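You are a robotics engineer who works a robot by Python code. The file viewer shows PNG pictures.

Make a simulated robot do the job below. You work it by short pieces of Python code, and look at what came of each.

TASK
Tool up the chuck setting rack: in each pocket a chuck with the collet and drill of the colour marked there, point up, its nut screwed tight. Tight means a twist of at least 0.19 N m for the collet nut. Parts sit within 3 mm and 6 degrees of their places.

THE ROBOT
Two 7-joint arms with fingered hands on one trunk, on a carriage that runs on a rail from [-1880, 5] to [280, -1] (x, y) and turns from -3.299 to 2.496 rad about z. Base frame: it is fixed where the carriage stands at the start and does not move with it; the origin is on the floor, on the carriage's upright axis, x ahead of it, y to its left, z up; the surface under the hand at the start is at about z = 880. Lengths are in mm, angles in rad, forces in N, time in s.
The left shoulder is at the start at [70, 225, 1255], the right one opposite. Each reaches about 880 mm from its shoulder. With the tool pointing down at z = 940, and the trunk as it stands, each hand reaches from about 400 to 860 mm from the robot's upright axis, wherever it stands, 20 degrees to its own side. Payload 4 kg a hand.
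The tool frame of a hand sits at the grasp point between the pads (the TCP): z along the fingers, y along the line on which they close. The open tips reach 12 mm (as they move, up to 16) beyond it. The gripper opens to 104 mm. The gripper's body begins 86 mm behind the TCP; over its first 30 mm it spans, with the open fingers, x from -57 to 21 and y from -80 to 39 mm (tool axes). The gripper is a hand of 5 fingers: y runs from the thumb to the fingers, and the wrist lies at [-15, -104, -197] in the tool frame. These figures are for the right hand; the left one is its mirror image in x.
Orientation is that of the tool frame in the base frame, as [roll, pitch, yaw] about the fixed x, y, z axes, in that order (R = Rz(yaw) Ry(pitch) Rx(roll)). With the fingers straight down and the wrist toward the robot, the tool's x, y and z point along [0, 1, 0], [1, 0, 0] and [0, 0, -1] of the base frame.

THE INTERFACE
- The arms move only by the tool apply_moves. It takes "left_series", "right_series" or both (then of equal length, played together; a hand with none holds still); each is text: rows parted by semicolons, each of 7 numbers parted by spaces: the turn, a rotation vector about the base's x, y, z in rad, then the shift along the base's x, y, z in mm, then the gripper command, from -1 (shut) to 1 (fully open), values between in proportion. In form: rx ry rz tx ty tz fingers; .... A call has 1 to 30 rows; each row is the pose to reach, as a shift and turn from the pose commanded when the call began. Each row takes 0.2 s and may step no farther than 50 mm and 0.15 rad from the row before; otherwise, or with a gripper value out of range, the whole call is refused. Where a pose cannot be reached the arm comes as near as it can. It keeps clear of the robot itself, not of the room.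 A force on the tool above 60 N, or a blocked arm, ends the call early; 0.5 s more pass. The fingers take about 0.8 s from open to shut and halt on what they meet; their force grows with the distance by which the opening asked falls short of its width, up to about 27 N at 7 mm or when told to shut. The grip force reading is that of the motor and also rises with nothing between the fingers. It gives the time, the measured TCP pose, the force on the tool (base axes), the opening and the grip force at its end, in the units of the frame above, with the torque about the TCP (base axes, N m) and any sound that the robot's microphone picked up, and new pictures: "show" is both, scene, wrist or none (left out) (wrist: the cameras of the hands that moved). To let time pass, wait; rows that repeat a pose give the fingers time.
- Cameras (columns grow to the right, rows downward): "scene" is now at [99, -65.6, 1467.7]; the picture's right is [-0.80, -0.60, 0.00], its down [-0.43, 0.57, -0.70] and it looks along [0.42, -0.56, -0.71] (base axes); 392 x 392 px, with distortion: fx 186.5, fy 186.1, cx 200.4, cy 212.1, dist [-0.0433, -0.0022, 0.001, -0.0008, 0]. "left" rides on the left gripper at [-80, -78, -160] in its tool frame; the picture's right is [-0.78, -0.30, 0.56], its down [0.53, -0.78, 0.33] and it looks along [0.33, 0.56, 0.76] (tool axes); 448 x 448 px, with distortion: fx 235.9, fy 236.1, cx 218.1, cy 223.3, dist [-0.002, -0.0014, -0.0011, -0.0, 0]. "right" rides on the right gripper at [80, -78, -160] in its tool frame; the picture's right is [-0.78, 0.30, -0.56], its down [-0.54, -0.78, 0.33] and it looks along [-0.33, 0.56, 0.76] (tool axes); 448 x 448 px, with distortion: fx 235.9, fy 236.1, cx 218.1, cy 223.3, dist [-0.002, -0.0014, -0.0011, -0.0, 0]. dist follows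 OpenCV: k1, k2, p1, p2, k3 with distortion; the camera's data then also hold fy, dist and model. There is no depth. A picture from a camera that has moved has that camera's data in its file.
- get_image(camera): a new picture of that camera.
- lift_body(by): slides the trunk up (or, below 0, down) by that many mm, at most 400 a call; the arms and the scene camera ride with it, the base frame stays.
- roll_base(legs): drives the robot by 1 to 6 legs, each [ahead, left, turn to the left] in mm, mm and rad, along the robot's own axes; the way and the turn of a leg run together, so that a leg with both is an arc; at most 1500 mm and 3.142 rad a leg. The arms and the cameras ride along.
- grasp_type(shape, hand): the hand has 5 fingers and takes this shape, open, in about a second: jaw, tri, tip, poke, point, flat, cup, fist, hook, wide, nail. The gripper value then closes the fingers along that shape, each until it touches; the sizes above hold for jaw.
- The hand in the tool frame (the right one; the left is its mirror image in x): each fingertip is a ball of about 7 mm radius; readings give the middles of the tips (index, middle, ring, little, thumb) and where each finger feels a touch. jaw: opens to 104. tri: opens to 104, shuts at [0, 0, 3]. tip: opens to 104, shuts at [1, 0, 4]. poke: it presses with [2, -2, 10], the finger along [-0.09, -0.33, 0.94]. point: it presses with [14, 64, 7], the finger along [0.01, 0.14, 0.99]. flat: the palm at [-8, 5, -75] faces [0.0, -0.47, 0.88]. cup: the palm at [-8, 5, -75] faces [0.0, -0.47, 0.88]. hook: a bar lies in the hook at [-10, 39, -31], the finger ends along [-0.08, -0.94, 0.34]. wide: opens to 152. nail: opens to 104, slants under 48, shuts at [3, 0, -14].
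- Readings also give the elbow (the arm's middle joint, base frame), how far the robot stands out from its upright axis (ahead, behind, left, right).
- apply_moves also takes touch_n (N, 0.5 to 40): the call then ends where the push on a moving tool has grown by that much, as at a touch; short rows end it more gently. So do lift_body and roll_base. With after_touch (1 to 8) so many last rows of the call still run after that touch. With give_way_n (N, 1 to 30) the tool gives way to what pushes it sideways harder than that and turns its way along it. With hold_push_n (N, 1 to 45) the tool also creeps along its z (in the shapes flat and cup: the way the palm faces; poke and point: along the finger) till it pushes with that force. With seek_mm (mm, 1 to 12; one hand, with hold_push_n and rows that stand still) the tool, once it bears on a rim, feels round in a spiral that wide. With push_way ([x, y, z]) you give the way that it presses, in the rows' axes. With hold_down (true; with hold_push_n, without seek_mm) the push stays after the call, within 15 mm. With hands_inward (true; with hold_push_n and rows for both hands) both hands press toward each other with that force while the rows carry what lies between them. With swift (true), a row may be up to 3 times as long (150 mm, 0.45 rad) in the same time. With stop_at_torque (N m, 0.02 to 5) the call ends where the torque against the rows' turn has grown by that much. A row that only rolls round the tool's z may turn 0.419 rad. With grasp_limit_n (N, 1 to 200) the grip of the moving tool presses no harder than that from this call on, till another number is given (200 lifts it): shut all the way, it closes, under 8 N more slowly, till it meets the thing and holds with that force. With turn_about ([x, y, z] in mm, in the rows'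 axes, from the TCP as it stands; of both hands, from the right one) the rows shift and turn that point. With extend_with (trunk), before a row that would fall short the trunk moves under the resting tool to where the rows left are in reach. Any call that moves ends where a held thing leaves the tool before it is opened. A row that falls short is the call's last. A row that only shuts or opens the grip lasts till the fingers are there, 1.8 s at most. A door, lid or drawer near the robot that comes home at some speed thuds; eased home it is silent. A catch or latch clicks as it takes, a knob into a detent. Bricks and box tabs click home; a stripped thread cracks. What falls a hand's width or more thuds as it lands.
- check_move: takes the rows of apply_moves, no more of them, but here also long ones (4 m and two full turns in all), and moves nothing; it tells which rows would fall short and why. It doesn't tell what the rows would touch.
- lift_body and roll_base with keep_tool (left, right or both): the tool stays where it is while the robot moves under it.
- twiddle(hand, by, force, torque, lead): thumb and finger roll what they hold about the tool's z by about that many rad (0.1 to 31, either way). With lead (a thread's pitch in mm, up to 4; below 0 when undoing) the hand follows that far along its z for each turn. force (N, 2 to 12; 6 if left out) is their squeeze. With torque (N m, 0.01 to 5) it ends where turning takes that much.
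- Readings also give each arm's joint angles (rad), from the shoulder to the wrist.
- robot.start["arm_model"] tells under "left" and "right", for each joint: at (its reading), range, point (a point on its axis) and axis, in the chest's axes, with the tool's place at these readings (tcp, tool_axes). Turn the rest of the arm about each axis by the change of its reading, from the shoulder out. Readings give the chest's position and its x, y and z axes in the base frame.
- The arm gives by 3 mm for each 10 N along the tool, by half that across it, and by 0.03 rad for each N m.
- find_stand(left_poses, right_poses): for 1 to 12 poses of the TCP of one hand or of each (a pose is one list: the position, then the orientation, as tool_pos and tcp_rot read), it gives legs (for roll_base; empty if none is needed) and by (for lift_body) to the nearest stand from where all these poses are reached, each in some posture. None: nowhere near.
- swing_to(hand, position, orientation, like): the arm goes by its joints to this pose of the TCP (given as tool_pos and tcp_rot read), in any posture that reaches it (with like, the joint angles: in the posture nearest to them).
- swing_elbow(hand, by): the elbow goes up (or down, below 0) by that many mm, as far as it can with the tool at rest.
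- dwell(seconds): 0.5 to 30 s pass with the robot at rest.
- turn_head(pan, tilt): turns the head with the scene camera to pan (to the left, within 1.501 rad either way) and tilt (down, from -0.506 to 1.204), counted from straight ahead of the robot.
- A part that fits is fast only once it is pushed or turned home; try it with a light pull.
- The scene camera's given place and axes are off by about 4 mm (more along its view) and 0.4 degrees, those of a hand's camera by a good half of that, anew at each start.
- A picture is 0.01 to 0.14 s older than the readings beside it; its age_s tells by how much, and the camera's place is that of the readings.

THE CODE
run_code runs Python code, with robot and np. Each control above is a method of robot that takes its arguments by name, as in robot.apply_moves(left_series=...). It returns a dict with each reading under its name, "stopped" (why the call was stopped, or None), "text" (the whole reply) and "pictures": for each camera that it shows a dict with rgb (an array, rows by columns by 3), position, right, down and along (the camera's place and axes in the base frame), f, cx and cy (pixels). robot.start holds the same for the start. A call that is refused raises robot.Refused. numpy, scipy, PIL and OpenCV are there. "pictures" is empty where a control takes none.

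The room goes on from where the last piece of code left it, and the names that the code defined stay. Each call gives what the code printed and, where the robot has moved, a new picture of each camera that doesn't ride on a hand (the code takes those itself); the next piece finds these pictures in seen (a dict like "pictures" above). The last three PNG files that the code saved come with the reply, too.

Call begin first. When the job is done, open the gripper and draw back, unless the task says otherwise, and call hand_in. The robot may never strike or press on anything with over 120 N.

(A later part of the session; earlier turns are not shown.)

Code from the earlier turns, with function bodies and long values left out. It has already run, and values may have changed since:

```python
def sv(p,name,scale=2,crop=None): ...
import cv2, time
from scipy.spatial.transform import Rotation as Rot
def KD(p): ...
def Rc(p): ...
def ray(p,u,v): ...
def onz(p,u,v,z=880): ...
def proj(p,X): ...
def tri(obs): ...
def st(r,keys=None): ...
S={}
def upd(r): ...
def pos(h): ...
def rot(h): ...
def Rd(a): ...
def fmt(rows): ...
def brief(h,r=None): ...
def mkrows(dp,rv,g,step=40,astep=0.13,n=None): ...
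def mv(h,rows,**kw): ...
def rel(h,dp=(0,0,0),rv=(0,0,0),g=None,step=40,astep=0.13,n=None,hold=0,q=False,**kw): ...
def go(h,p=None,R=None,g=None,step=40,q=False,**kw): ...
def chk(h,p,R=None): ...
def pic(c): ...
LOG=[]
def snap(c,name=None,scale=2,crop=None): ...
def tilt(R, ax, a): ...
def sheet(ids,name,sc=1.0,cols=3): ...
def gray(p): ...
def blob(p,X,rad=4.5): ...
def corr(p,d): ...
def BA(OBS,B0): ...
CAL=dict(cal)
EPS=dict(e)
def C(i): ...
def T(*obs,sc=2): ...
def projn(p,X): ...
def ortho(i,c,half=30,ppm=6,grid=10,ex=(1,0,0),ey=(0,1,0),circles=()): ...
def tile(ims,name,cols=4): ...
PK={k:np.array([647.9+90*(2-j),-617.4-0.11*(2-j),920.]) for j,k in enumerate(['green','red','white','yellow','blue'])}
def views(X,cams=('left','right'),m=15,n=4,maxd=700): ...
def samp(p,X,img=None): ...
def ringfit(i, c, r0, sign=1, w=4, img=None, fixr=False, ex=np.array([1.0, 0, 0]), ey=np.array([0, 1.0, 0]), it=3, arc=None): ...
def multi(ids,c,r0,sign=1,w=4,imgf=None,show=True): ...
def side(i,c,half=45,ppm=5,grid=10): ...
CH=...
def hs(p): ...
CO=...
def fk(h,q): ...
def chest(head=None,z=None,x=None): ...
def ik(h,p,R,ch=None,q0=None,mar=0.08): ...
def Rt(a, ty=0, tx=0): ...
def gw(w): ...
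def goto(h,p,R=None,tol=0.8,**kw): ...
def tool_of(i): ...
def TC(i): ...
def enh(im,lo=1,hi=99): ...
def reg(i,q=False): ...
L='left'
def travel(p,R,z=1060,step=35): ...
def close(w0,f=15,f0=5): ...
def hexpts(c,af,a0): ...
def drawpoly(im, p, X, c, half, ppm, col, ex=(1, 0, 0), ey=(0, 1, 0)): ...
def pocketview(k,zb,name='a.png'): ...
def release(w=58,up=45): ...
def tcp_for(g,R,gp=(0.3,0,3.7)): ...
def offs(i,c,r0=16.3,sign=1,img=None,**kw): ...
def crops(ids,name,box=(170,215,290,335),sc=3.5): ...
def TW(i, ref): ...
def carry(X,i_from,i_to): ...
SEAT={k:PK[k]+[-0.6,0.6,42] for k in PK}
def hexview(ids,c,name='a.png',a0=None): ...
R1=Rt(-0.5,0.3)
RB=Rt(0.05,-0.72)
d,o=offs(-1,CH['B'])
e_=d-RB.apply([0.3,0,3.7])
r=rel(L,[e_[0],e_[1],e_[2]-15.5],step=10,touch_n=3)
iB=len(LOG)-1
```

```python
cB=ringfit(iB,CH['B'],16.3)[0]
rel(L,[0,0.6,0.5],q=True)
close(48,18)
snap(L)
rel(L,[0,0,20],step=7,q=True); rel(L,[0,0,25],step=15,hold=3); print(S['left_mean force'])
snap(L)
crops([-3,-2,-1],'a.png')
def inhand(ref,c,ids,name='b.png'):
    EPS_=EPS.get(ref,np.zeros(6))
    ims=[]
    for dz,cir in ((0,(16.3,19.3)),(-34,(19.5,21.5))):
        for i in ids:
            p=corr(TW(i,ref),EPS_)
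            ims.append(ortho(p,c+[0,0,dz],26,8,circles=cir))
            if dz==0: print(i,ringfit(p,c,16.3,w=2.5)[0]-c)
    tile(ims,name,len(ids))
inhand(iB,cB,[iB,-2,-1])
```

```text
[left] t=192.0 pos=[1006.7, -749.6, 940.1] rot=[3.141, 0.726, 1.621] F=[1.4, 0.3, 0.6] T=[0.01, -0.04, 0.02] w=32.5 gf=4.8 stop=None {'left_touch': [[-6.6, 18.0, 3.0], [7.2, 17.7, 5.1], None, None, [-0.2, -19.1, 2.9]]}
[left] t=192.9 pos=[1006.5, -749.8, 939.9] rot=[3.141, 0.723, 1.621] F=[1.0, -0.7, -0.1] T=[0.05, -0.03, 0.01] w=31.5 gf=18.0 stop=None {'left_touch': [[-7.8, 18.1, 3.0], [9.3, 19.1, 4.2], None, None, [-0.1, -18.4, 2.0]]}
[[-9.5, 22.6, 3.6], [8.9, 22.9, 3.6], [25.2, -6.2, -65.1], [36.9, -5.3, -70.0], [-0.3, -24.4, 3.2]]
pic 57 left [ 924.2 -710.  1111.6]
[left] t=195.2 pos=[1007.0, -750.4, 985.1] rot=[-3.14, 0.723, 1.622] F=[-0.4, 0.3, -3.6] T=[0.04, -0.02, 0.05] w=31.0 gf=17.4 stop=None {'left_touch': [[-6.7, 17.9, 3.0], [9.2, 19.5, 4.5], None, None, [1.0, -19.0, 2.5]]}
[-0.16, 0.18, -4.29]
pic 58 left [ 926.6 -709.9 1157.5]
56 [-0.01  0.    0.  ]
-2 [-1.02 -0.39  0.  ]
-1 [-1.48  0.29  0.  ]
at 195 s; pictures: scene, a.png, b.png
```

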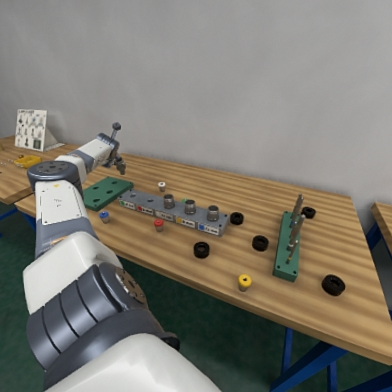

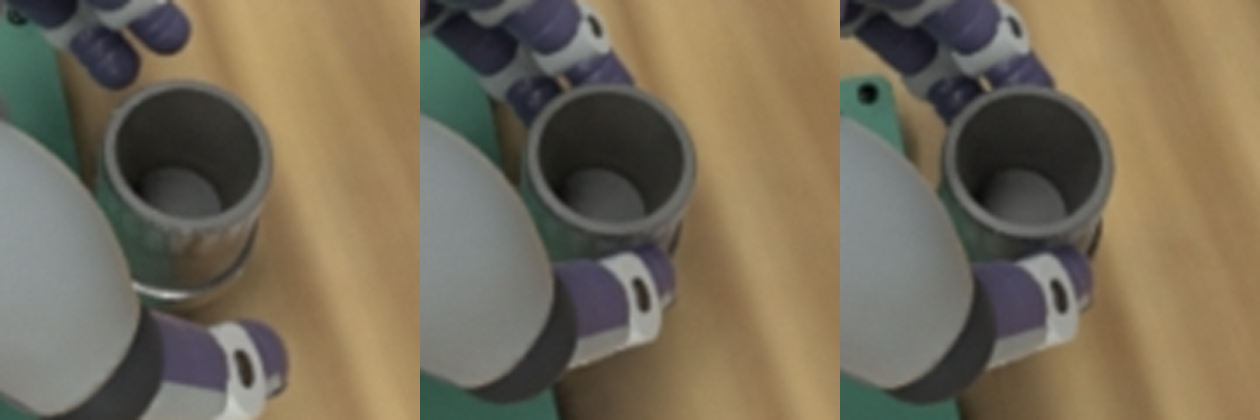

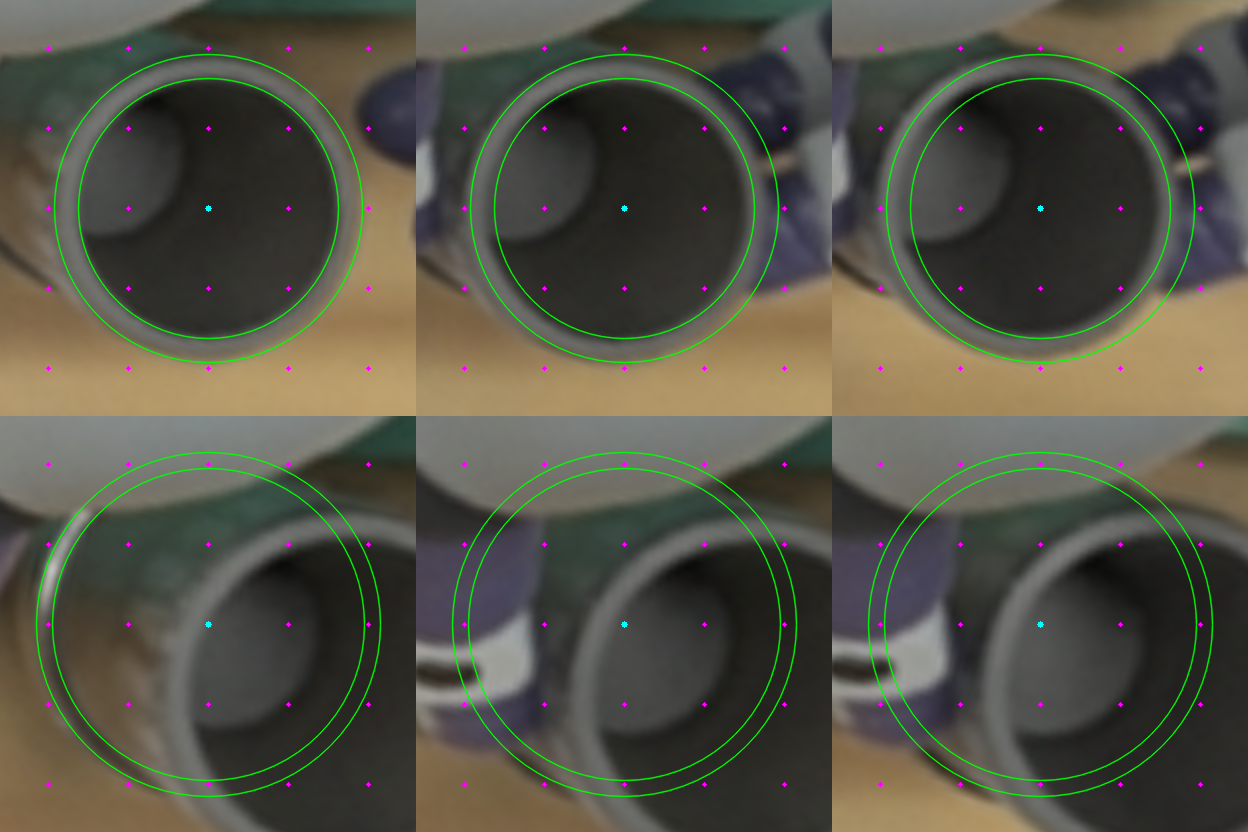

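```python
rel(L,[-20,20,50],step=20,q=True)
RW=Rot.from_rotvec([0,0,-0.384])*RB
travel(tcp_for(PK['red']+[0,0,56.7+6],RW),RW,1040)
snap(L,'a.png'); reg(-1)
inhand(iB,cB,[iB,-2,-1])
for k in ('white','yellow'):
    o=ringfit(-1,SEAT[k],16.3); print(o, o[0]-SEAT[k])
```

```text
[left] t=201.0 pos=[738.1, -615.5, 984.2] rot=[-3.132, 0.728, 1.242] F=[0.5, -0.6, -4.4] T=[0.04, 0.0, -0.01] w=29.5 gf=17.4 stop=None {'left_touch': [[-6.8, 18.1, 3.3], [9.3, 17.2, 3.9], None, None, [-0.3, -18.5, 3.1]]}
elbow [754.8, -162.4, 1258.9] [0.801, 2.264, -1.218, 2.082, 0.771, -0.714, 2.525]
pic 59 left [ 680.9 -547.4 1157.2]
reg 59 ['p1', 'p2', 'p3', 'p4'] [ 0.38 -0.4   1.18] 0.63
56 [-0.01  0.    0.  ]
-2 [-1.48  0.29  0.  ]
-1 [-1.72  0.31  0.  ]
(array([ 648.74, -616.69,  962.  ]), 16.47, 0.0, 72) [1.44 0.11 0.  ]
(array([ 558.22, -616.63,  962.  ]), 14.58, 0.74, 21) [0.92 0.06 0.  ]
at 201 s; pictures: scene, a.png, b.png
```

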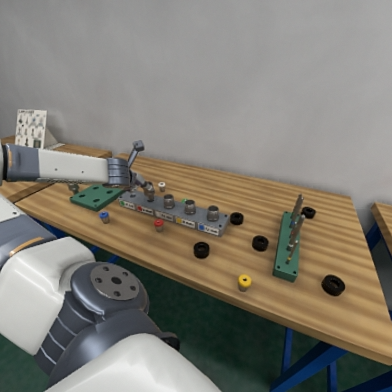

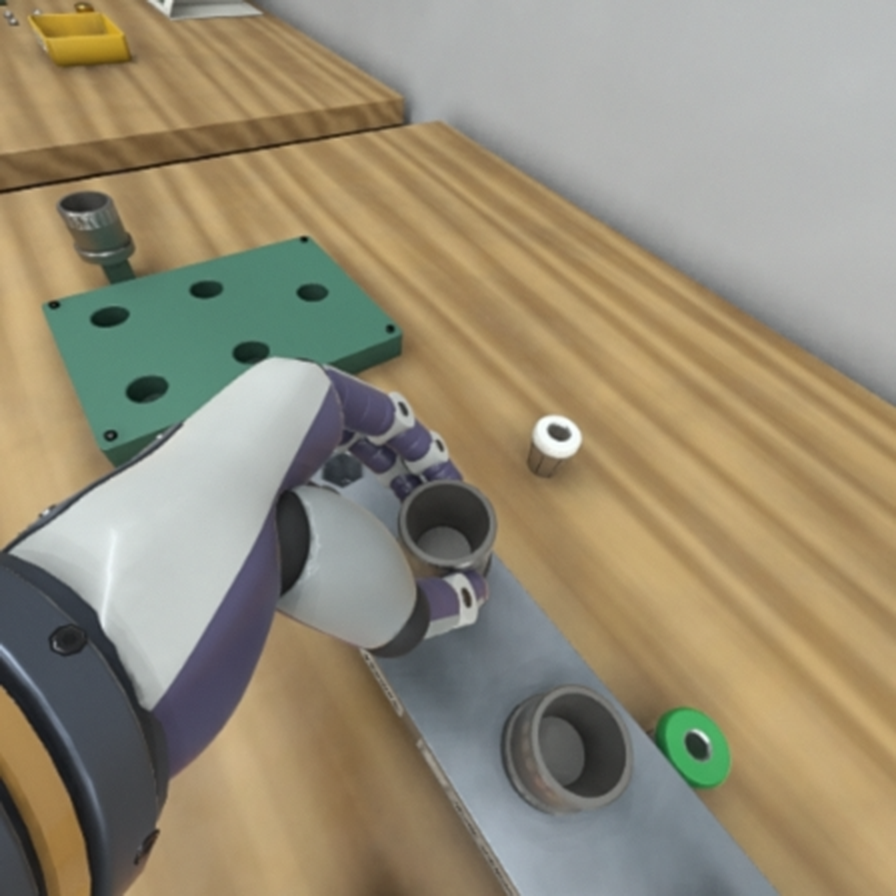

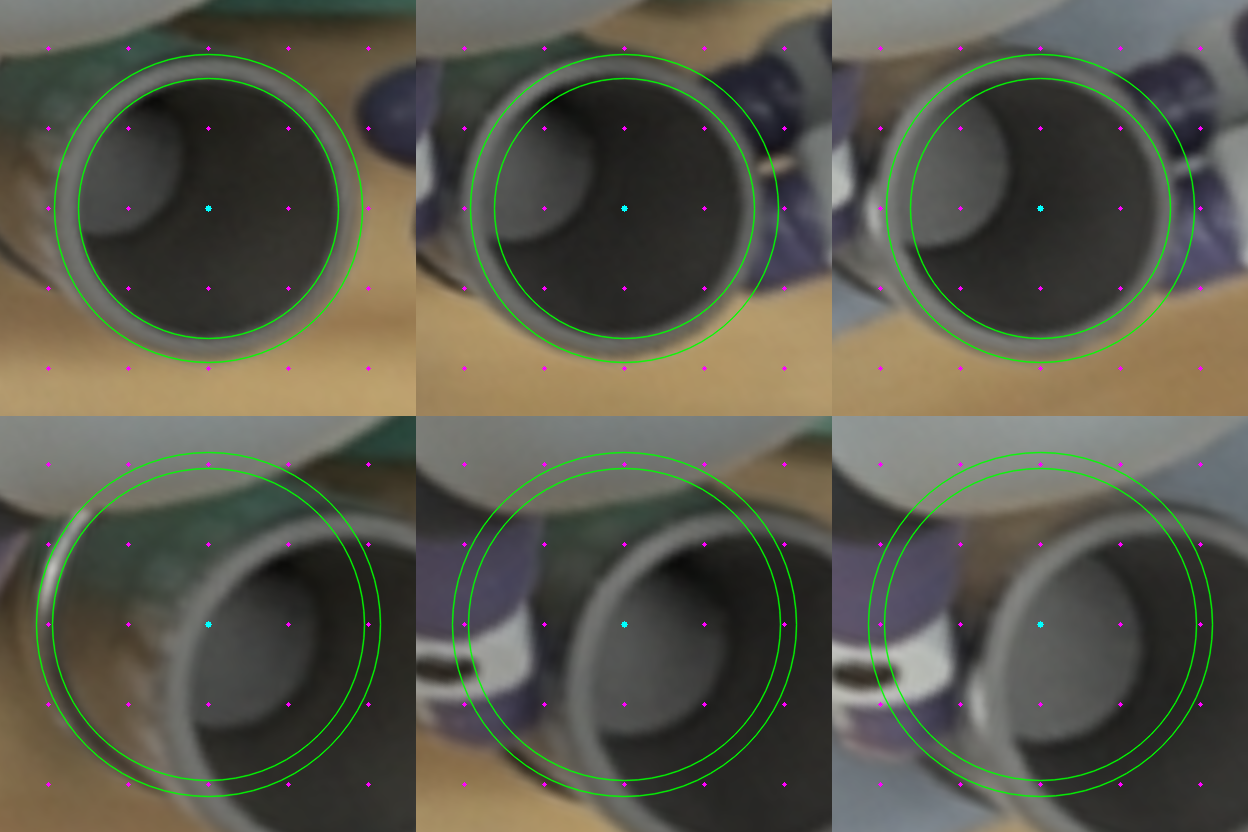

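```python
def level_place(top,bot,target,q=False):
    ax=(top-bot)/np.linalg.norm(top-bot); rv=np.cross(ax,[0,0,1.])
    tp=tool_of(-1)[0]+(C(-1)['position']-corr(LOG[-1],CAL[L])['position'])
    b2=tp+Rot.from_rotvec(rv).apply(bot-tp)
    e_=np.array(target)-b2; print('tilt deg',np.degrees(rv),'shift',e_,'bottom z',b2[2])
    rel(L,[e_[0],e_[1],0],rv,q=q); return b2[2]
top=carry(cB+[-1.7,0.3,0],iB,-1); bot=carry(cB+[-0.1,-3.8,-72],iB,-1); print(top,bot)
zb=level_place(top,bot,SEAT['red']+[0.8,0,0])
r=rel(L,[0,0,-(zb-890)-4],step=3,touch_n=6)
r=upd(robot.dwell(seconds=0.6)); print(S['left_mean force'],S['left_tool_pos'])
snap(L,'a.png')
```

```text
[ 736.57 -615.71  998.75] [ 736.06 -620.16  926.75]
tilt deg [ 3.54 -0.41  0.  ] shift [ 1.63 -0.35 35.46] bottom z 926.5416032100909
[left] t=201.6 pos=[740.0, -616.7, 985.7] rot=[-3.118, 0.664, 1.25] F=[-0.3, -0.7, -3.7] T=[0.01, -0.06, 0.02] w=29.5 gf=18.1 stop=None {'left_touch': [[-7.2, 17.5, 2.8], [9.8, 18.8, 4.5], None, None, [-0.1, -18.8, 3.1]]}
[left] t=205.1 pos=[738.7, -615.8, 950.6] rot=[-3.121, 0.665, 1.249] F=[0.0, 0.0, -1.7] T=[0.0, -0.04, 0.01] w=30.6 gf=18.1 stop=stopped in row 14 (left hand): the force on the tool changed by as much as was asked; the commanded pose now lies on the row's line, as far along as the tool got {'left_touch': [[-8.1, 18.1, 2.8], [8.4, 19.4, 3.6], None, None, [-0.1, -19.4, 1.8]]}
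[-0.1, 0.44, -1.66] [738.7, -615.9, 950.6]
pic 60 left [ 679.9 -560.  1127.1]
at 206 s; pictures: scene, a.png
```

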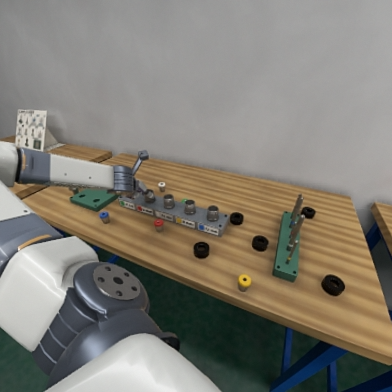

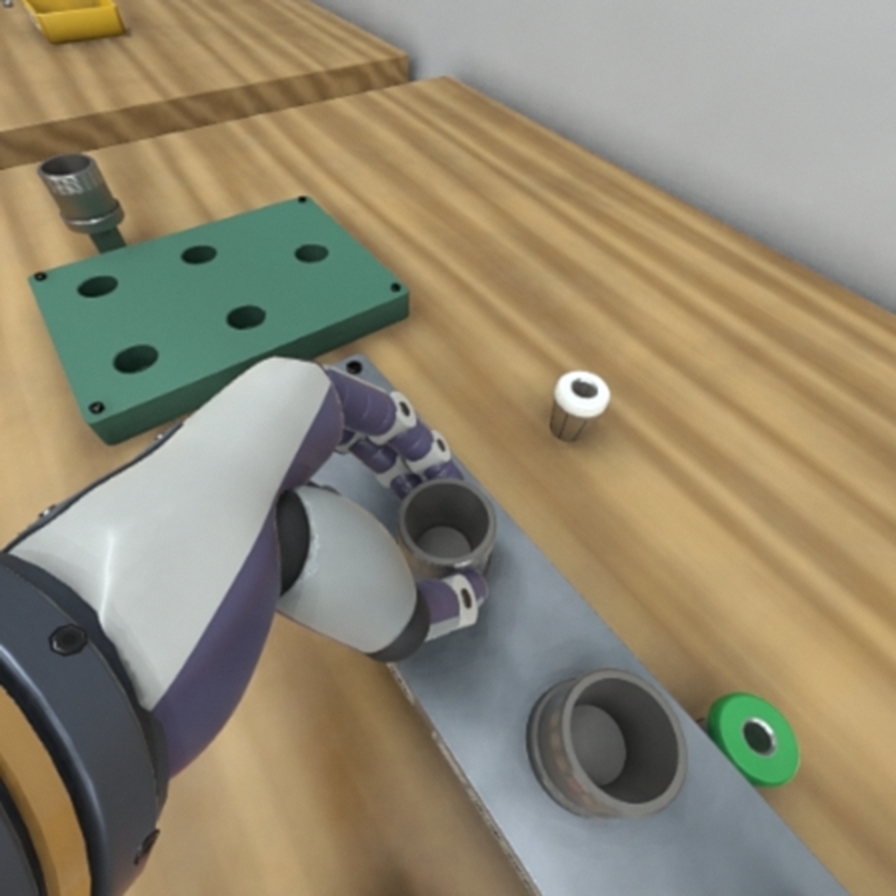

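```python
r=rel(L,[0,0,-1.5],n=1,hold=2); 
release()
rel(L,g=gw(68),q=True)
RCk=Rt(0.3,-0.62)
travel(tcp_for(CH['C']+[0,0,32],RCk),RCk,1010)
snap(L,'a.png'); reg(-1); print(ringfit(-1,CH['C'],16.3)); 
d,o=offs(-1,CH['C']); e_=d-RCk.apply([0.3,0,3.7]); print(e_,o)
tile([ortho(-1,CH['C'],26,8,circles=(16.3,19.3))],'b.png',1)
```

```text
[left] t=206.4 pos=[738.5, -615.9, 950.2] rot=[-3.122, 0.666, 1.25] F=[-1.1, 0.1, 1.3] T=[-0.01, -0.07, 0.04] w=30.6 gf=18.1 stop=None {'left_touch': [[-7.9, 17.4, 3.0], [7.9, 18.4, 4.4], None, None, [0.4, -18.6, 1.9]]}
[left] t=210.5 pos=[739.4, -617.5, 992.7] rot=[-3.121, 0.665, 1.248] F=[0.5, -0.5, 0.9] T=[0.0, 0.0, 0.0] w=58.2 gf=0.0 stop=None {}
[left] t=215.9 pos=[1138.1, -563.4, 986.6] rot=[3.134, 0.617, 1.859] F=[-0.8, -0.1, 1.1] T=[0.0, 0.0, 0.01] w=67.8 gf=0.1 stop=None {}
elbow [768.5, -256.0, 1185.5] [0.784, 1.913, -1.403, 0.705, 1.62, -0.665, 1.623]
pic 61 left [1054.7 -562.8 1163.5]
reg 61 ['p2', 'p4'] [1.56 1.09 0.98] 0.69
(array([1138.61, -565.38,  952.  ]), 16.42, 0.1, 62)
[ -1.61  -0.47 -32.11] (array([1135.97, -566.81,  952.  ]), 16.31, 0.09, 63)
at 216 s; pictures: scene, a.png, b.png
```

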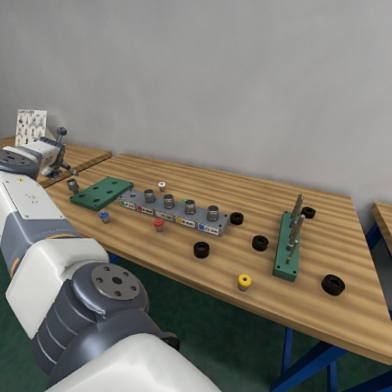

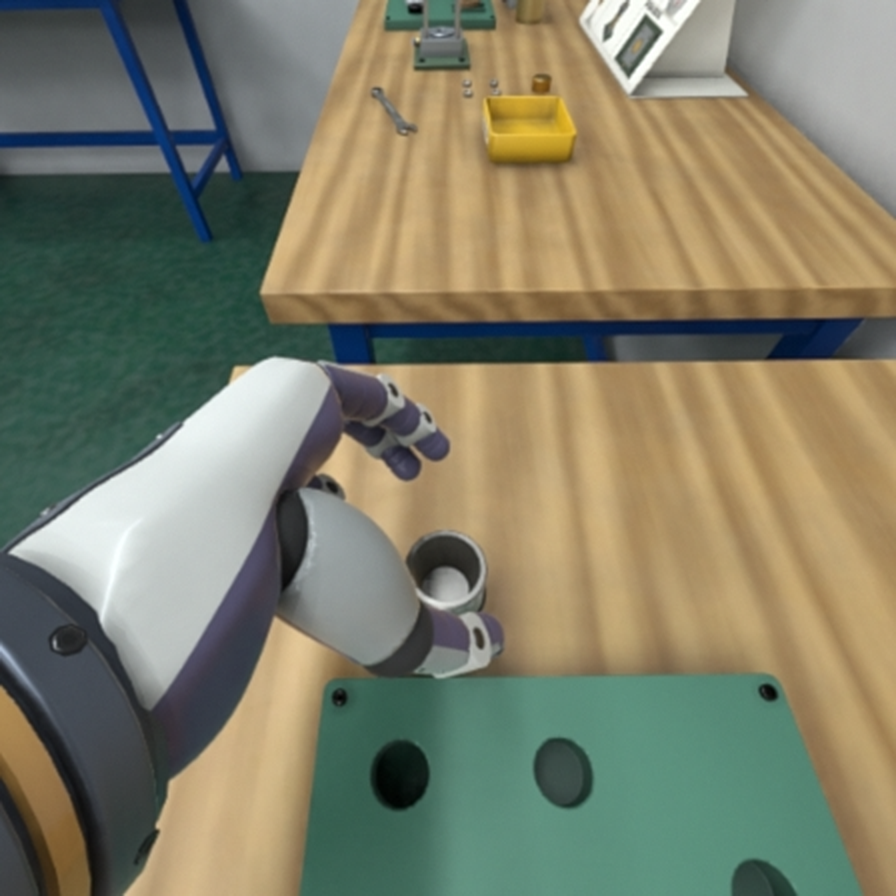

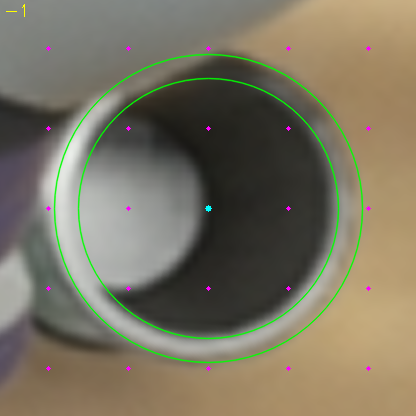

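```python
r=rel(L,[e_[0],e_[1],e_[2]-15],step=10,touch_n=3); assert r['stopped'] is None
snap(L); iC=len(LOG)-1; reg(-1); o=ringfit(-1,CH['C'],16.3); cC=o[0]; e2=offs(-1,CH['C'])[0]-RCk.apply([0.3,0,3.7]); print(o,e2)
assert np.linalg.norm(e2[:2])<2.5
if np.linalg.norm(e2[:2])>0.8: rel(L,[e2[0],e2[1],0],q=True)
close(48,18)
rel(L,[0,0,20],step=7,q=True); rel(L,[0,0,25],step=15,hold=3); print(S['left_mean force'])
assert S['left_mean force'][2]<-2.5
snap(L)
rel(L,[-30,0,50],step=20,q=True)
RW=Rot.from_rotvec([0,0,-np.radians(37)])*RCk
travel(tcp_for(PK['green']+[0,0,57+6],RW),RW,1040)
snap(L,'a.png'); reg(-1)
inhand(iC,cC,[iC,-2,-1])
for k in ('red',):
    o=ringfit(-1,SEAT[k],16.3); print(o, o[0]-SEAT[k])
```

```text
[left] t=218.2 pos=[1134.7, -565.4, 940.4] rot=[3.134, 0.616, 1.86] F=[0.9, 0.9, 0.3] T=[-0.01, -0.02, 0.01] w=67.8 gf=0.0 stop=None {}
pic 62 left [1052.3 -562.8 1114.8]
reg 62 ['p2', 'p4'] [2.1  0.86 1.96] 0.73
(array([1138.23, -565.21,  952.  ]), 16.4, 0.09, 71) [-0.47  0.23 16.77]
[left] t=221.3 pos=[1134.9, -565.1, 940.9] rot=[3.132, 0.616, 1.86] F=[0.8, -0.5, 0.2] T=[-0.01, -0.01, 0.02] w=32.7 gf=4.9 stop=None {'left_touch': [[-7.4, 19.3, 2.7], [8.0, 18.5, 4.0], None, None, [0.2, -19.4, 2.6]]}
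[left] t=222.2 pos=[1135.0, -565.0, 940.9] rot=[3.132, 0.616, 1.86] F=[-0.2, -0.3, -0.2] T=[0.05, 0.01, 0.01] w=29.5 gf=18.0 stop=None {'left_touch': [[-8.2, 18.2, 3.1], [8.4, 18.7, 4.1], None, None, [0.0, -18.8, 3.6]]}
[[-9.4, 21.9, 3.9], [8.8, 23.0, 4.1], [25.4, -5.1, -64.3], [37.4, -5.1, -69.6], [0.9, -23.7, 2.7]]
[left] t=225.0 pos=[1136.9, -565.5, 986.7] rot=[3.132, 0.616, 1.86] F=[0.7, 0.6, -3.5] T=[-0.02, 0.01, 0.01] w=29.0 gf=17.6 stop=None {'left_touch': [[-7.1, 18.6, 3.2], [8.8, 17.9, 3.7], None, None, [0.1, -18.4, 3.8]]}
[-0.13, 0.18, -4.17]
pic 63 left [1052.2 -563.2 1161.8]
[left] t=230.1 pos=[828.6, -615.2, 987.6] rot=[-3.137, 0.621, 1.226] F=[1.2, 1.0, -3.9] T=[-0.02, 0.02, -0.01] w=28.9 gf=18.5 stop=None {'left_touch': [[-6.7, 17.3, 3.3], [10.4, 19.2, 4.2], None, None, [1.3, -19.5, 2.5]]}
elbow [753.2, -166.6, 1271.4] [0.74, 2.281, -1.258, 1.808, 1.114, -0.525, 2.086]
pic 64 left [ 765.2 -564.  1164. ]
reg 64 ['p1', 'p2', 'p4'] [ 0.63 -0.48  0.13] 0.59
62 [-0.02 -0.02  0.  ]
-2 [-1.63  0.58  0.  ]
-1 [-2.4   1.58  0.  ]
(array([ 738.58, -617.59,  962.  ]), 16.42, 0.01, 72) [ 1.28 -0.68  0.  ]
at 230 s; pictures: scene, a.png, b.png
```

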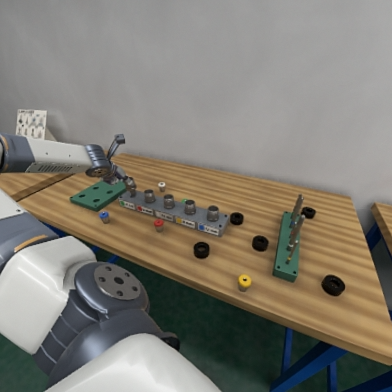

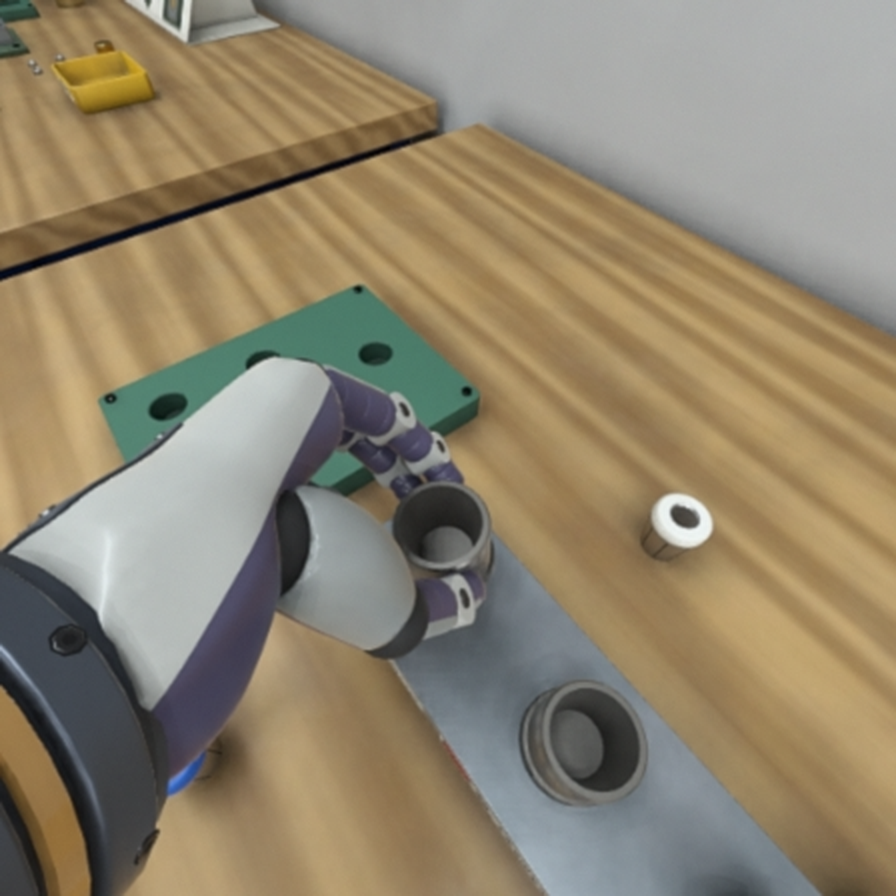

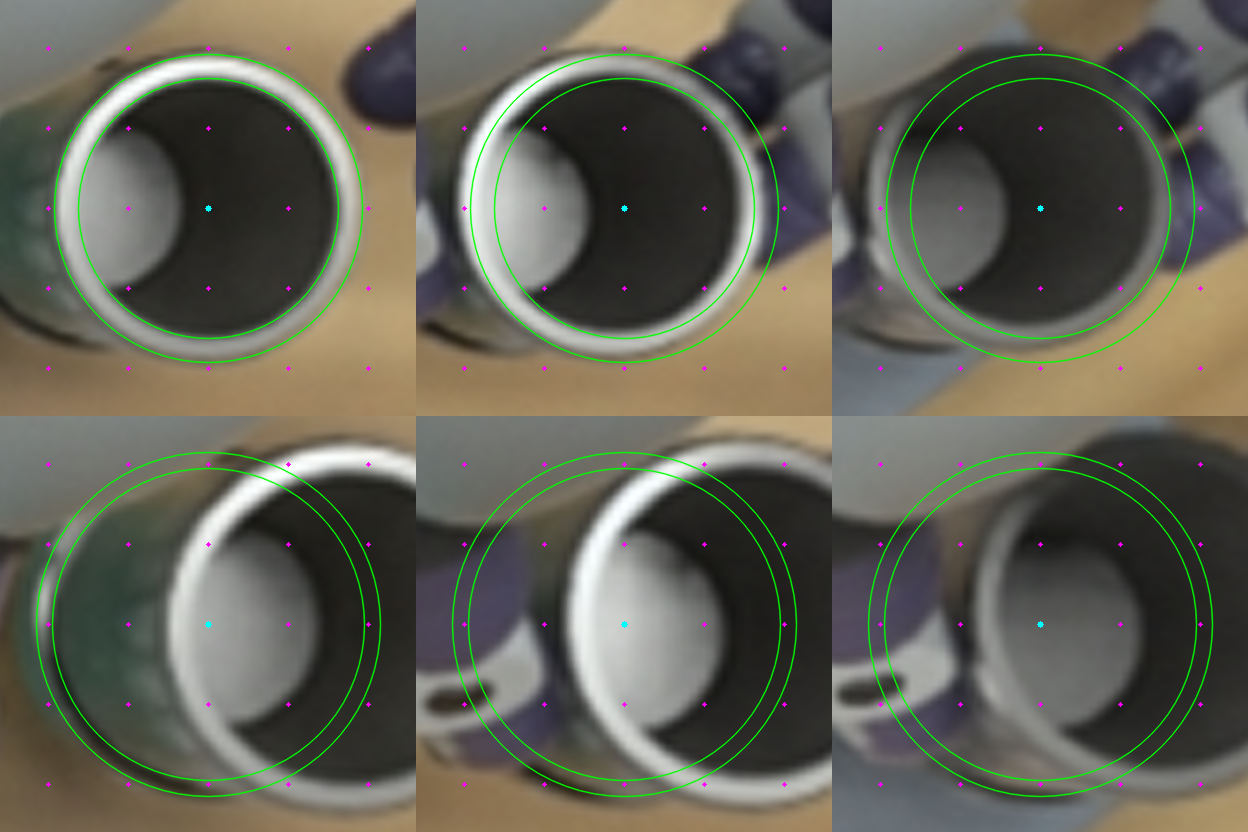

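```python
top=carry(cC+[-2.4,1.6,0],iC,-1); bot=carry(cC+[0.1,-2.3,-72],iC,-1); print(top,bot)
zb=level_place(top,bot,SEAT['green']+[0.7,-0.4,0])
r=rel(L,[0,0,-(zb-890)-4],step=3,touch_n=6)
r=upd(robot.dwell(seconds=0.6)); print(S['left_mean force'],S['left_tool_pos'])
snap(L,'a.png')
```

```text
[ 828.12 -614.88  998.69] [ 826.99 -619.55  926.7 ]
tilt deg [ 3.71 -0.9   0.  ] shift [ 0.06 -1.79 35.48] bottom z 926.5214210041967
[left] t=230.9 pos=[828.6, -616.9, 987.9] rot=[-3.137, 0.554, 1.231] F=[0.6, -0.3, -5.1] T=[0.0, 0.0, -0.02] w=28.9 gf=18.0 stop=None {'left_touch': [[-6.6, 17.1, 2.9], [8.9, 19.1, 4.1], None, None, [1.2, -19.7, 3.0]]}
[left] t=234.5 pos=[830.2, -616.9, 950.2] rot=[-3.137, 0.554, 1.231] F=[0.6, 0.3, -1.7] T=[0.0, -0.01, -0.01] w=29.2 gf=18.0 stop=stopped in row 14 (left hand): the force on the tool changed by as much as was asked; the commanded pose now lies on the row's line, as far along as the tool got {'left_touch': [[-8.4, 16.9, 2.8], [7.8, 18.7, 3.9], None, None, [0.3, -19.8, 3.2]]}
[0.24, 0.14, -1.41] [830.2, -616.9, 950.2]
pic 65 left [ 760.9 -577.  1128.6]
at 235 s; pictures: scene, a.png
```

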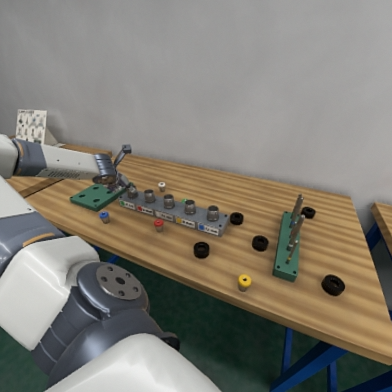

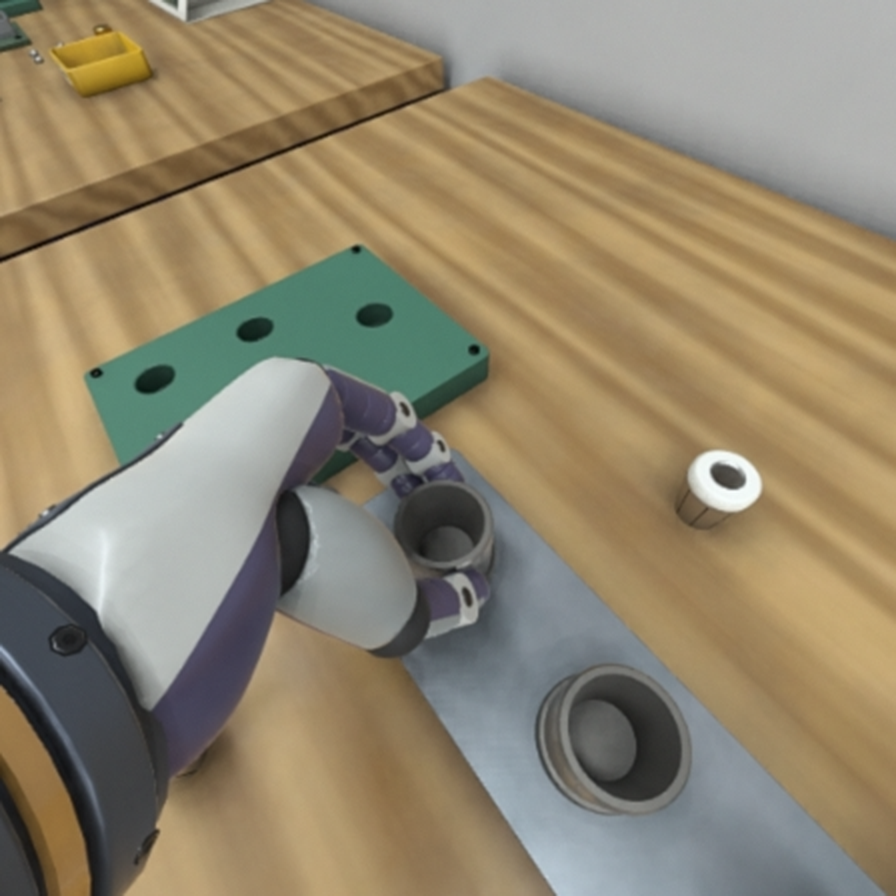

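```python
r=rel(L,[0,0,-1.5],n=1,hold=2); 
release(up=50)
rel(L,g=gw(56),q=True)
CO['blue'][2]=920
Rg=Rd(-0.9)
travel(CO['blue']+[0,0,45],Rg,1020)
snap(L,'a.png'); reg(-1)
def colimg(p,col):
    lab=hs(p); 
    if col=='blue': return -(lab[...,2]-128)*2
    if col=='red': return (lab[...,1]-128)*2
    if col=='green': return -(lab[...,1]-128)*2
    if col=='yellow': return (lab[...,2]-128)*2+lab[...,0]*0.3
    return lab[...,0]-2*(lab[...,2]-128)
tile([ortho(-1,CO['blue'],22,9,circles=(7.5,14.5,16)),cv2.resize(side(53,[843.7,-473,900],30,6.6),(396,396)),cv2.resize(side(65,[775.6,-753.6,900],30,6.6),(396,396))],'b.png',3)
for k in SEAT: print(k,ringfit(-1,SEAT[k],16.3))
```

```text
[left] t=235.8 pos=[830.1, -616.9, 949.9] rot=[-3.135, 0.557, 1.232] F=[-0.4, -0.4, 1.4] T=[0.01, -0.01, 0.0] w=29.7 gf=17.9 stop=None {'left_touch': [[-6.9, 16.7, 2.7], [7.8, 17.9, 4.0], None, None, [0.1, -18.9, 3.4]]}
[left] t=239.9 pos=[828.1, -616.8, 998.3] rot=[-3.135, 0.557, 1.232] F=[0.4, 0.2, 0.2] T=[0.03, -0.02, 0.0] w=58.6 gf=0.1 stop=None {}
[left] t=244.4 pos=[843.0, -473.6, 965.8] rot=[-3.139, 0.002, 0.668] F=[1.1, 0.4, -1.1] T=[0.01, -0.02, 0.02] w=55.6 gf=0.0 stop=None {}
elbow [749.4, -78.2, 1250.8] [1.007, 2.475, -1.374, 1.929, 1.443, -0.773, 0.85]
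pic 66 left [ 733.3 -463.7 1124.5]
reg 66 ['p1', 'p2', 'r2'] [-0.19 -0.31  0.44] 0.72
green (array([ 828.19, -617.12,  962.  ]), 16.51, 0.11, 64)
red (array([ 738.48, -617.04,  962.  ]), 16.43, 0.02, 70)
white (array([ 649.56, -612.84,  962.  ]), 16.27, 0.6, 22)
yellow (array([ 558.36, -617.92,  962.  ]), 13.13, 0.6, 20)
blue (array([ 468.51, -619.47,  962.  ]), 17.75, 0.28, 12)
at 244 s; pictures: scene, a.png, b.png
```

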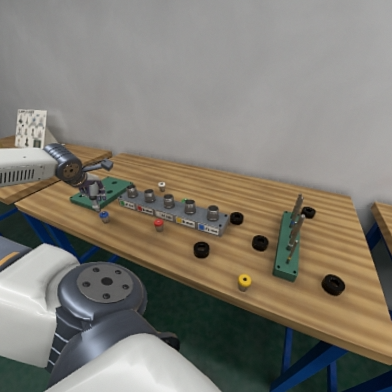

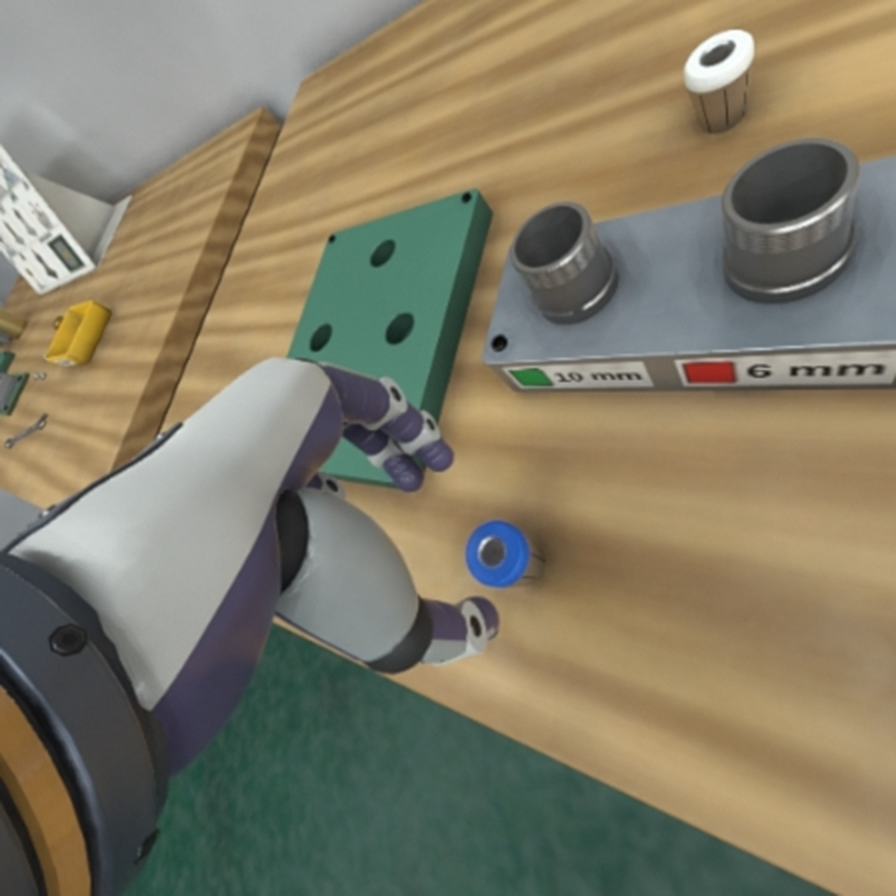

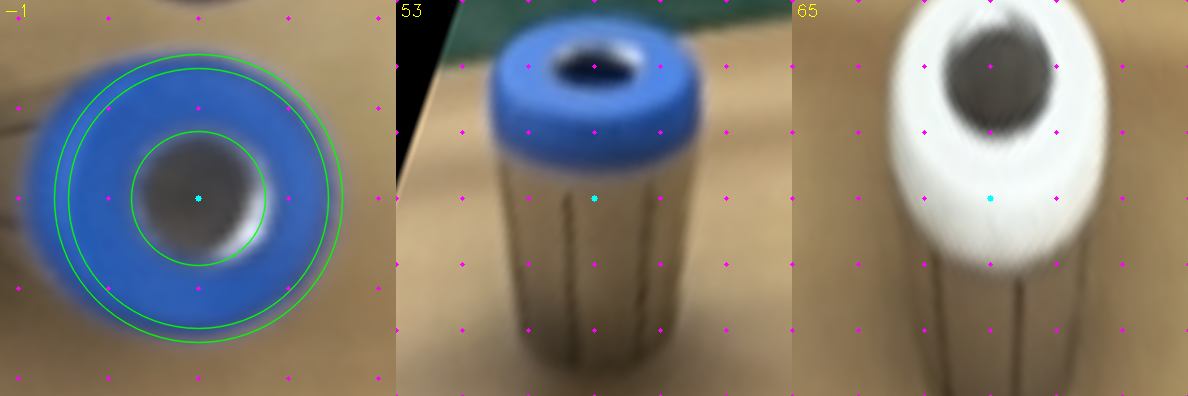

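```python
DIA=dict(red=6,yellow=8,green=10,blue=12,white=14)
def colfit(i,col,c,w=3.0):
    p=LOG[i] if not isinstance(i,dict) else i
    return ringfit(i,c,DIA[col]/2+2,1,w,colimg(p,col))
def coloffs(i,col,c,w=3.0):
    o=colfit(LOG[i],col,c,w); return o[0]-tool_of(i)[0],o
def pick_collet(col,go_=True):
    d,o=coloffs(-1,col,CO[col]); print(d,o); assert o[3]>30 and np.linalg.norm(d[:2])<6
    r=rel(L,[d[0],d[1],d[2]-1],step=10,touch_n=3); assert r['stopped'] is None
    snap(L); d,o=coloffs(-1,col,o[0]); print(d,o)
    if np.linalg.norm(d[:2])>1 or abs(d[2]-1)>1.2: rel(L,[d[0],d[1],d[2]-1],q=True)
    close(40,10,4)
    snap(L)
    rel(L,[0,0,16],step=8,q=True); rel(L,[0,0,60],step=20,hold=3); print(S['left_mean force'])
    snap(L); crops([-3,-2,-1],'a.png')
pick_collet('blue')
travel(SEAT['blue']+[0,0,50],Rd(-1.2),1030)
snap(L,'b.png'); reg(-1)
```

```text
[ -0.09   0.97 -44.98] (array([ 844.11, -472.25,  920.  ]), 7.39, 0.11, 71)
[left] t=246.6 pos=[842.8, -472.0, 918.2] rot=[-3.138, 0.0, 0.668] F=[0.0, 0.3, -0.5] T=[0.01, 0.02, 0.02] w=55.6 gf=0.1 stop=None {}
pic 67 left [ 731.5 -461.8 1077.6]
[ 0.29 -0.29  1.68] (array([ 842.99, -471.68,  920.  ]), 7.5, 0.1, 72)
[left] t=249.6 pos=[842.8, -472.2, 918.2] rot=[-3.139, 0.0, 0.668] F=[0.2, -0.2, -0.4] T=[0.02, -0.02, -0.02] w=26.4 gf=4.4 stop=None {'left_touch': [[-5.5, 15.0, 4.1], [7.4, 15.0, 4.0], None, None, [-1.0, -16.0, 2.7]]}
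[left] t=250.4 pos=[842.8, -472.1, 918.3] rot=[-3.139, 0.0, 0.668] F=[-1.1, 0.2, -0.4] T=[0.03, 0.02, -0.05] w=24.3 gf=9.9 stop=None {'left_touch': [[-5.8, 14.4, 4.2], [6.3, 14.6, 4.0], None, None, [-0.7, -15.8, 2.1]]}
[[-9.3, 17.8, 3.7], [9.2, 19.1, 4.4], [25.1, -5.3, -64.8], [36.9, -5.4, -70.6], [0.3, -21.4, 2.7]]
pic 68 left [ 731.5 -461.8 1077.8]
[left] t=252.7 pos=[843.4, -471.6, 995.8] rot=[-3.139, 0.0, 0.668] F=[0.3, -0.4, -1.1] T=[0.01, 0.0, 0.01] w=24.4 gf=10.3 stop=None {'left_touch': [[-5.8, 13.8, 4.6], [7.0, 15.5, 4.0], None, None, [-1.0, -15.9, 3.0]]}
[-0.09, -0.12, -1.47]
pic 69 left [ 732.4 -461.8 1153.6]
[left] t=257.4 pos=[469.5, -617.5, 1011.6] rot=[3.14, -0.003, 0.365] F=[0.4, -0.2, -1.8] T=[0.02, 0.04, 0.0] w=24.3 gf=10.1 stop=None {'left_touch': [[-5.9, 15.0, 4.8], [6.8, 14.9, 3.9], None, None, [-0.8, -14.6, 4.0]]}
elbow [715.6, -339.8, 1232.5] [-0.141, 1.923, 0.251, 2.112, 1.271, -1.415, 1.515]
pic 70 left [ 364.1 -574.1 1169.6]
reg 70 ['r3', 'r4'] [ 0.11 -0.19  0.06] 0.08
at 257 s; pictures: scene, a.png, b.png
```

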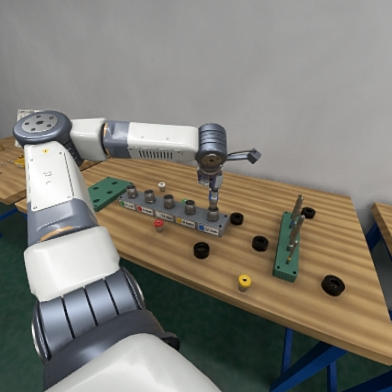

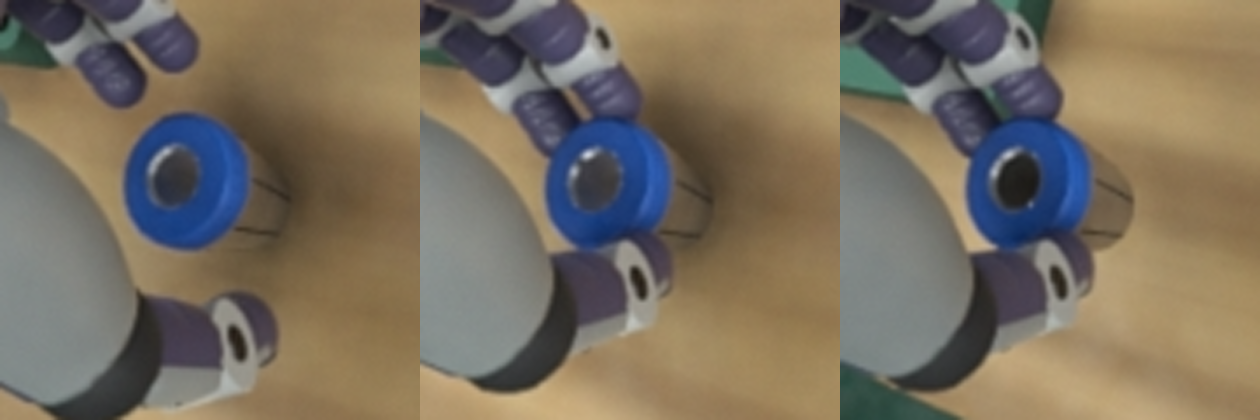

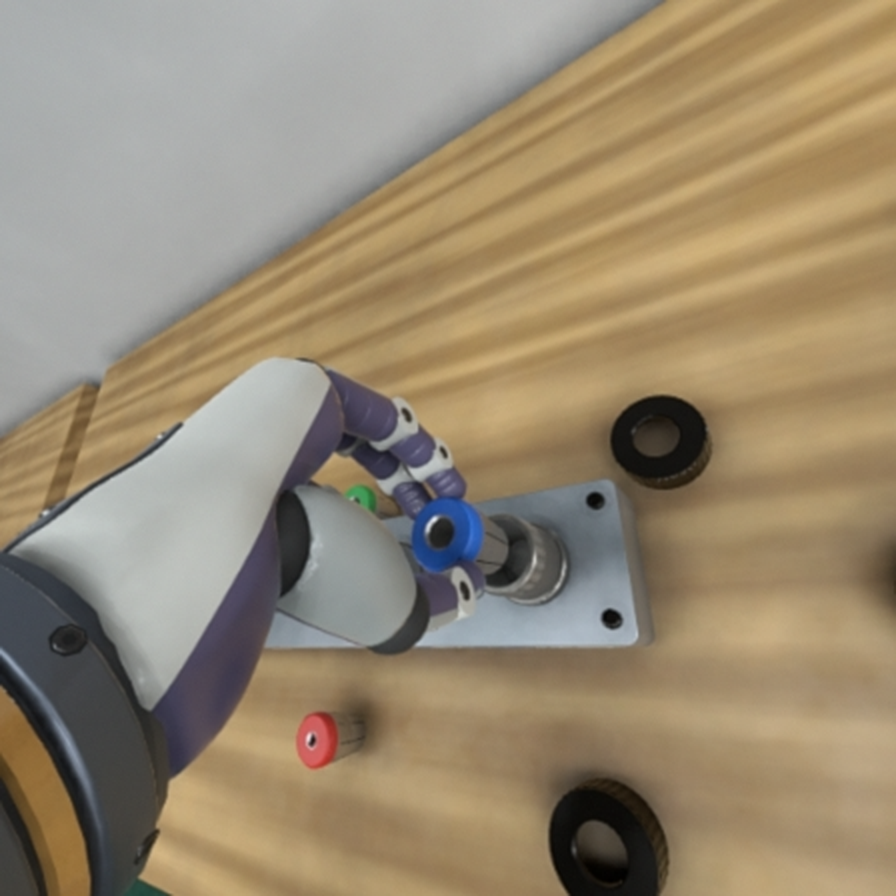

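```python
def regtool(i=-1):
    # tool position from the (registered) picture
    p=LOG[i]; q=C(i); q0=corr(p,CAL[p['cam']]); tp,tR=tool_of(i)
    return np.array(q['position'])+Rc(q)@(Rc(q0).T@(tp-q0['position']))
SEAT={k:PK[k]+[0,0.4,42] for k in PK}
def insert_collet(col):
    tp=regtool(); o=colfit(-1,col,tp+[0,0,1.5]); print('tool',tp,'head',o)
    e_=SEAT[col]-o[0]; print(e_)
    rel(L,[e_[0],e_[1],0],q=True)
    r=rel(L,[0,0,e_[2]+20],step=8,touch_n=3); 
    if r['stopped'] is None: r=rel(L,[0,0,-20],step=2,touch_n=3)
    r=upd(robot.dwell(seconds=0.5)); print(S['left_mean force'],S['left_tool_pos'],S.get('left_touch'))
    snap(L)
insert_collet('blue')
crops([-2,-1],'a.png',sc=5)
```

```text
tool [ 468.28 -617.39 1011.06] head (array([ 468.29, -617.19, 1012.56]), 7.34, 0.11, 72)
[ -0.39   0.41 -50.56]
[left] t=259.2 pos=[469.9, -616.9, 981.7] rot=[3.14, -0.004, 0.366] F=[-0.4, -0.1, -2.2] T=[0.01, 0.04, 0.01] w=24.3 gf=10.2 stop=None {'left_touch': [[-6.2, 14.8, 3.2], [7.1, 15.2, 4.1], None, None, [-0.9, -15.1, 3.6]]}
[left] t=261.0 pos=[467.9, -617.3, 973.1] rot=[3.138, -0.004, 0.366] F=[-1.3, -0.4, -0.2] T=[0.0, -0.01, 0.03] w=24.5 gf=10.2 stop=stopped in row 6 (left hand): the force on the tool changed by as much as was asked; the commanded pose now lies on the row's line, as far along as the tool got {'left_touch': [[-5.6, 13.7, 4.2], [6.5, 15.1, 6.3], None, None, [-1.4, -15.7, 3.1]]}
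[0.22, -0.37, 0.44] [468.0, -617.3, 973.1] [[-5.8, 14.1, 3.6], [7.0, 15.4, 6.7], None, None, [-1.1, -15.2, 2.4]]
pic 71 left [ 364.4 -574.3 1131.8]
at 262 s; pictures: scene, a.png
```

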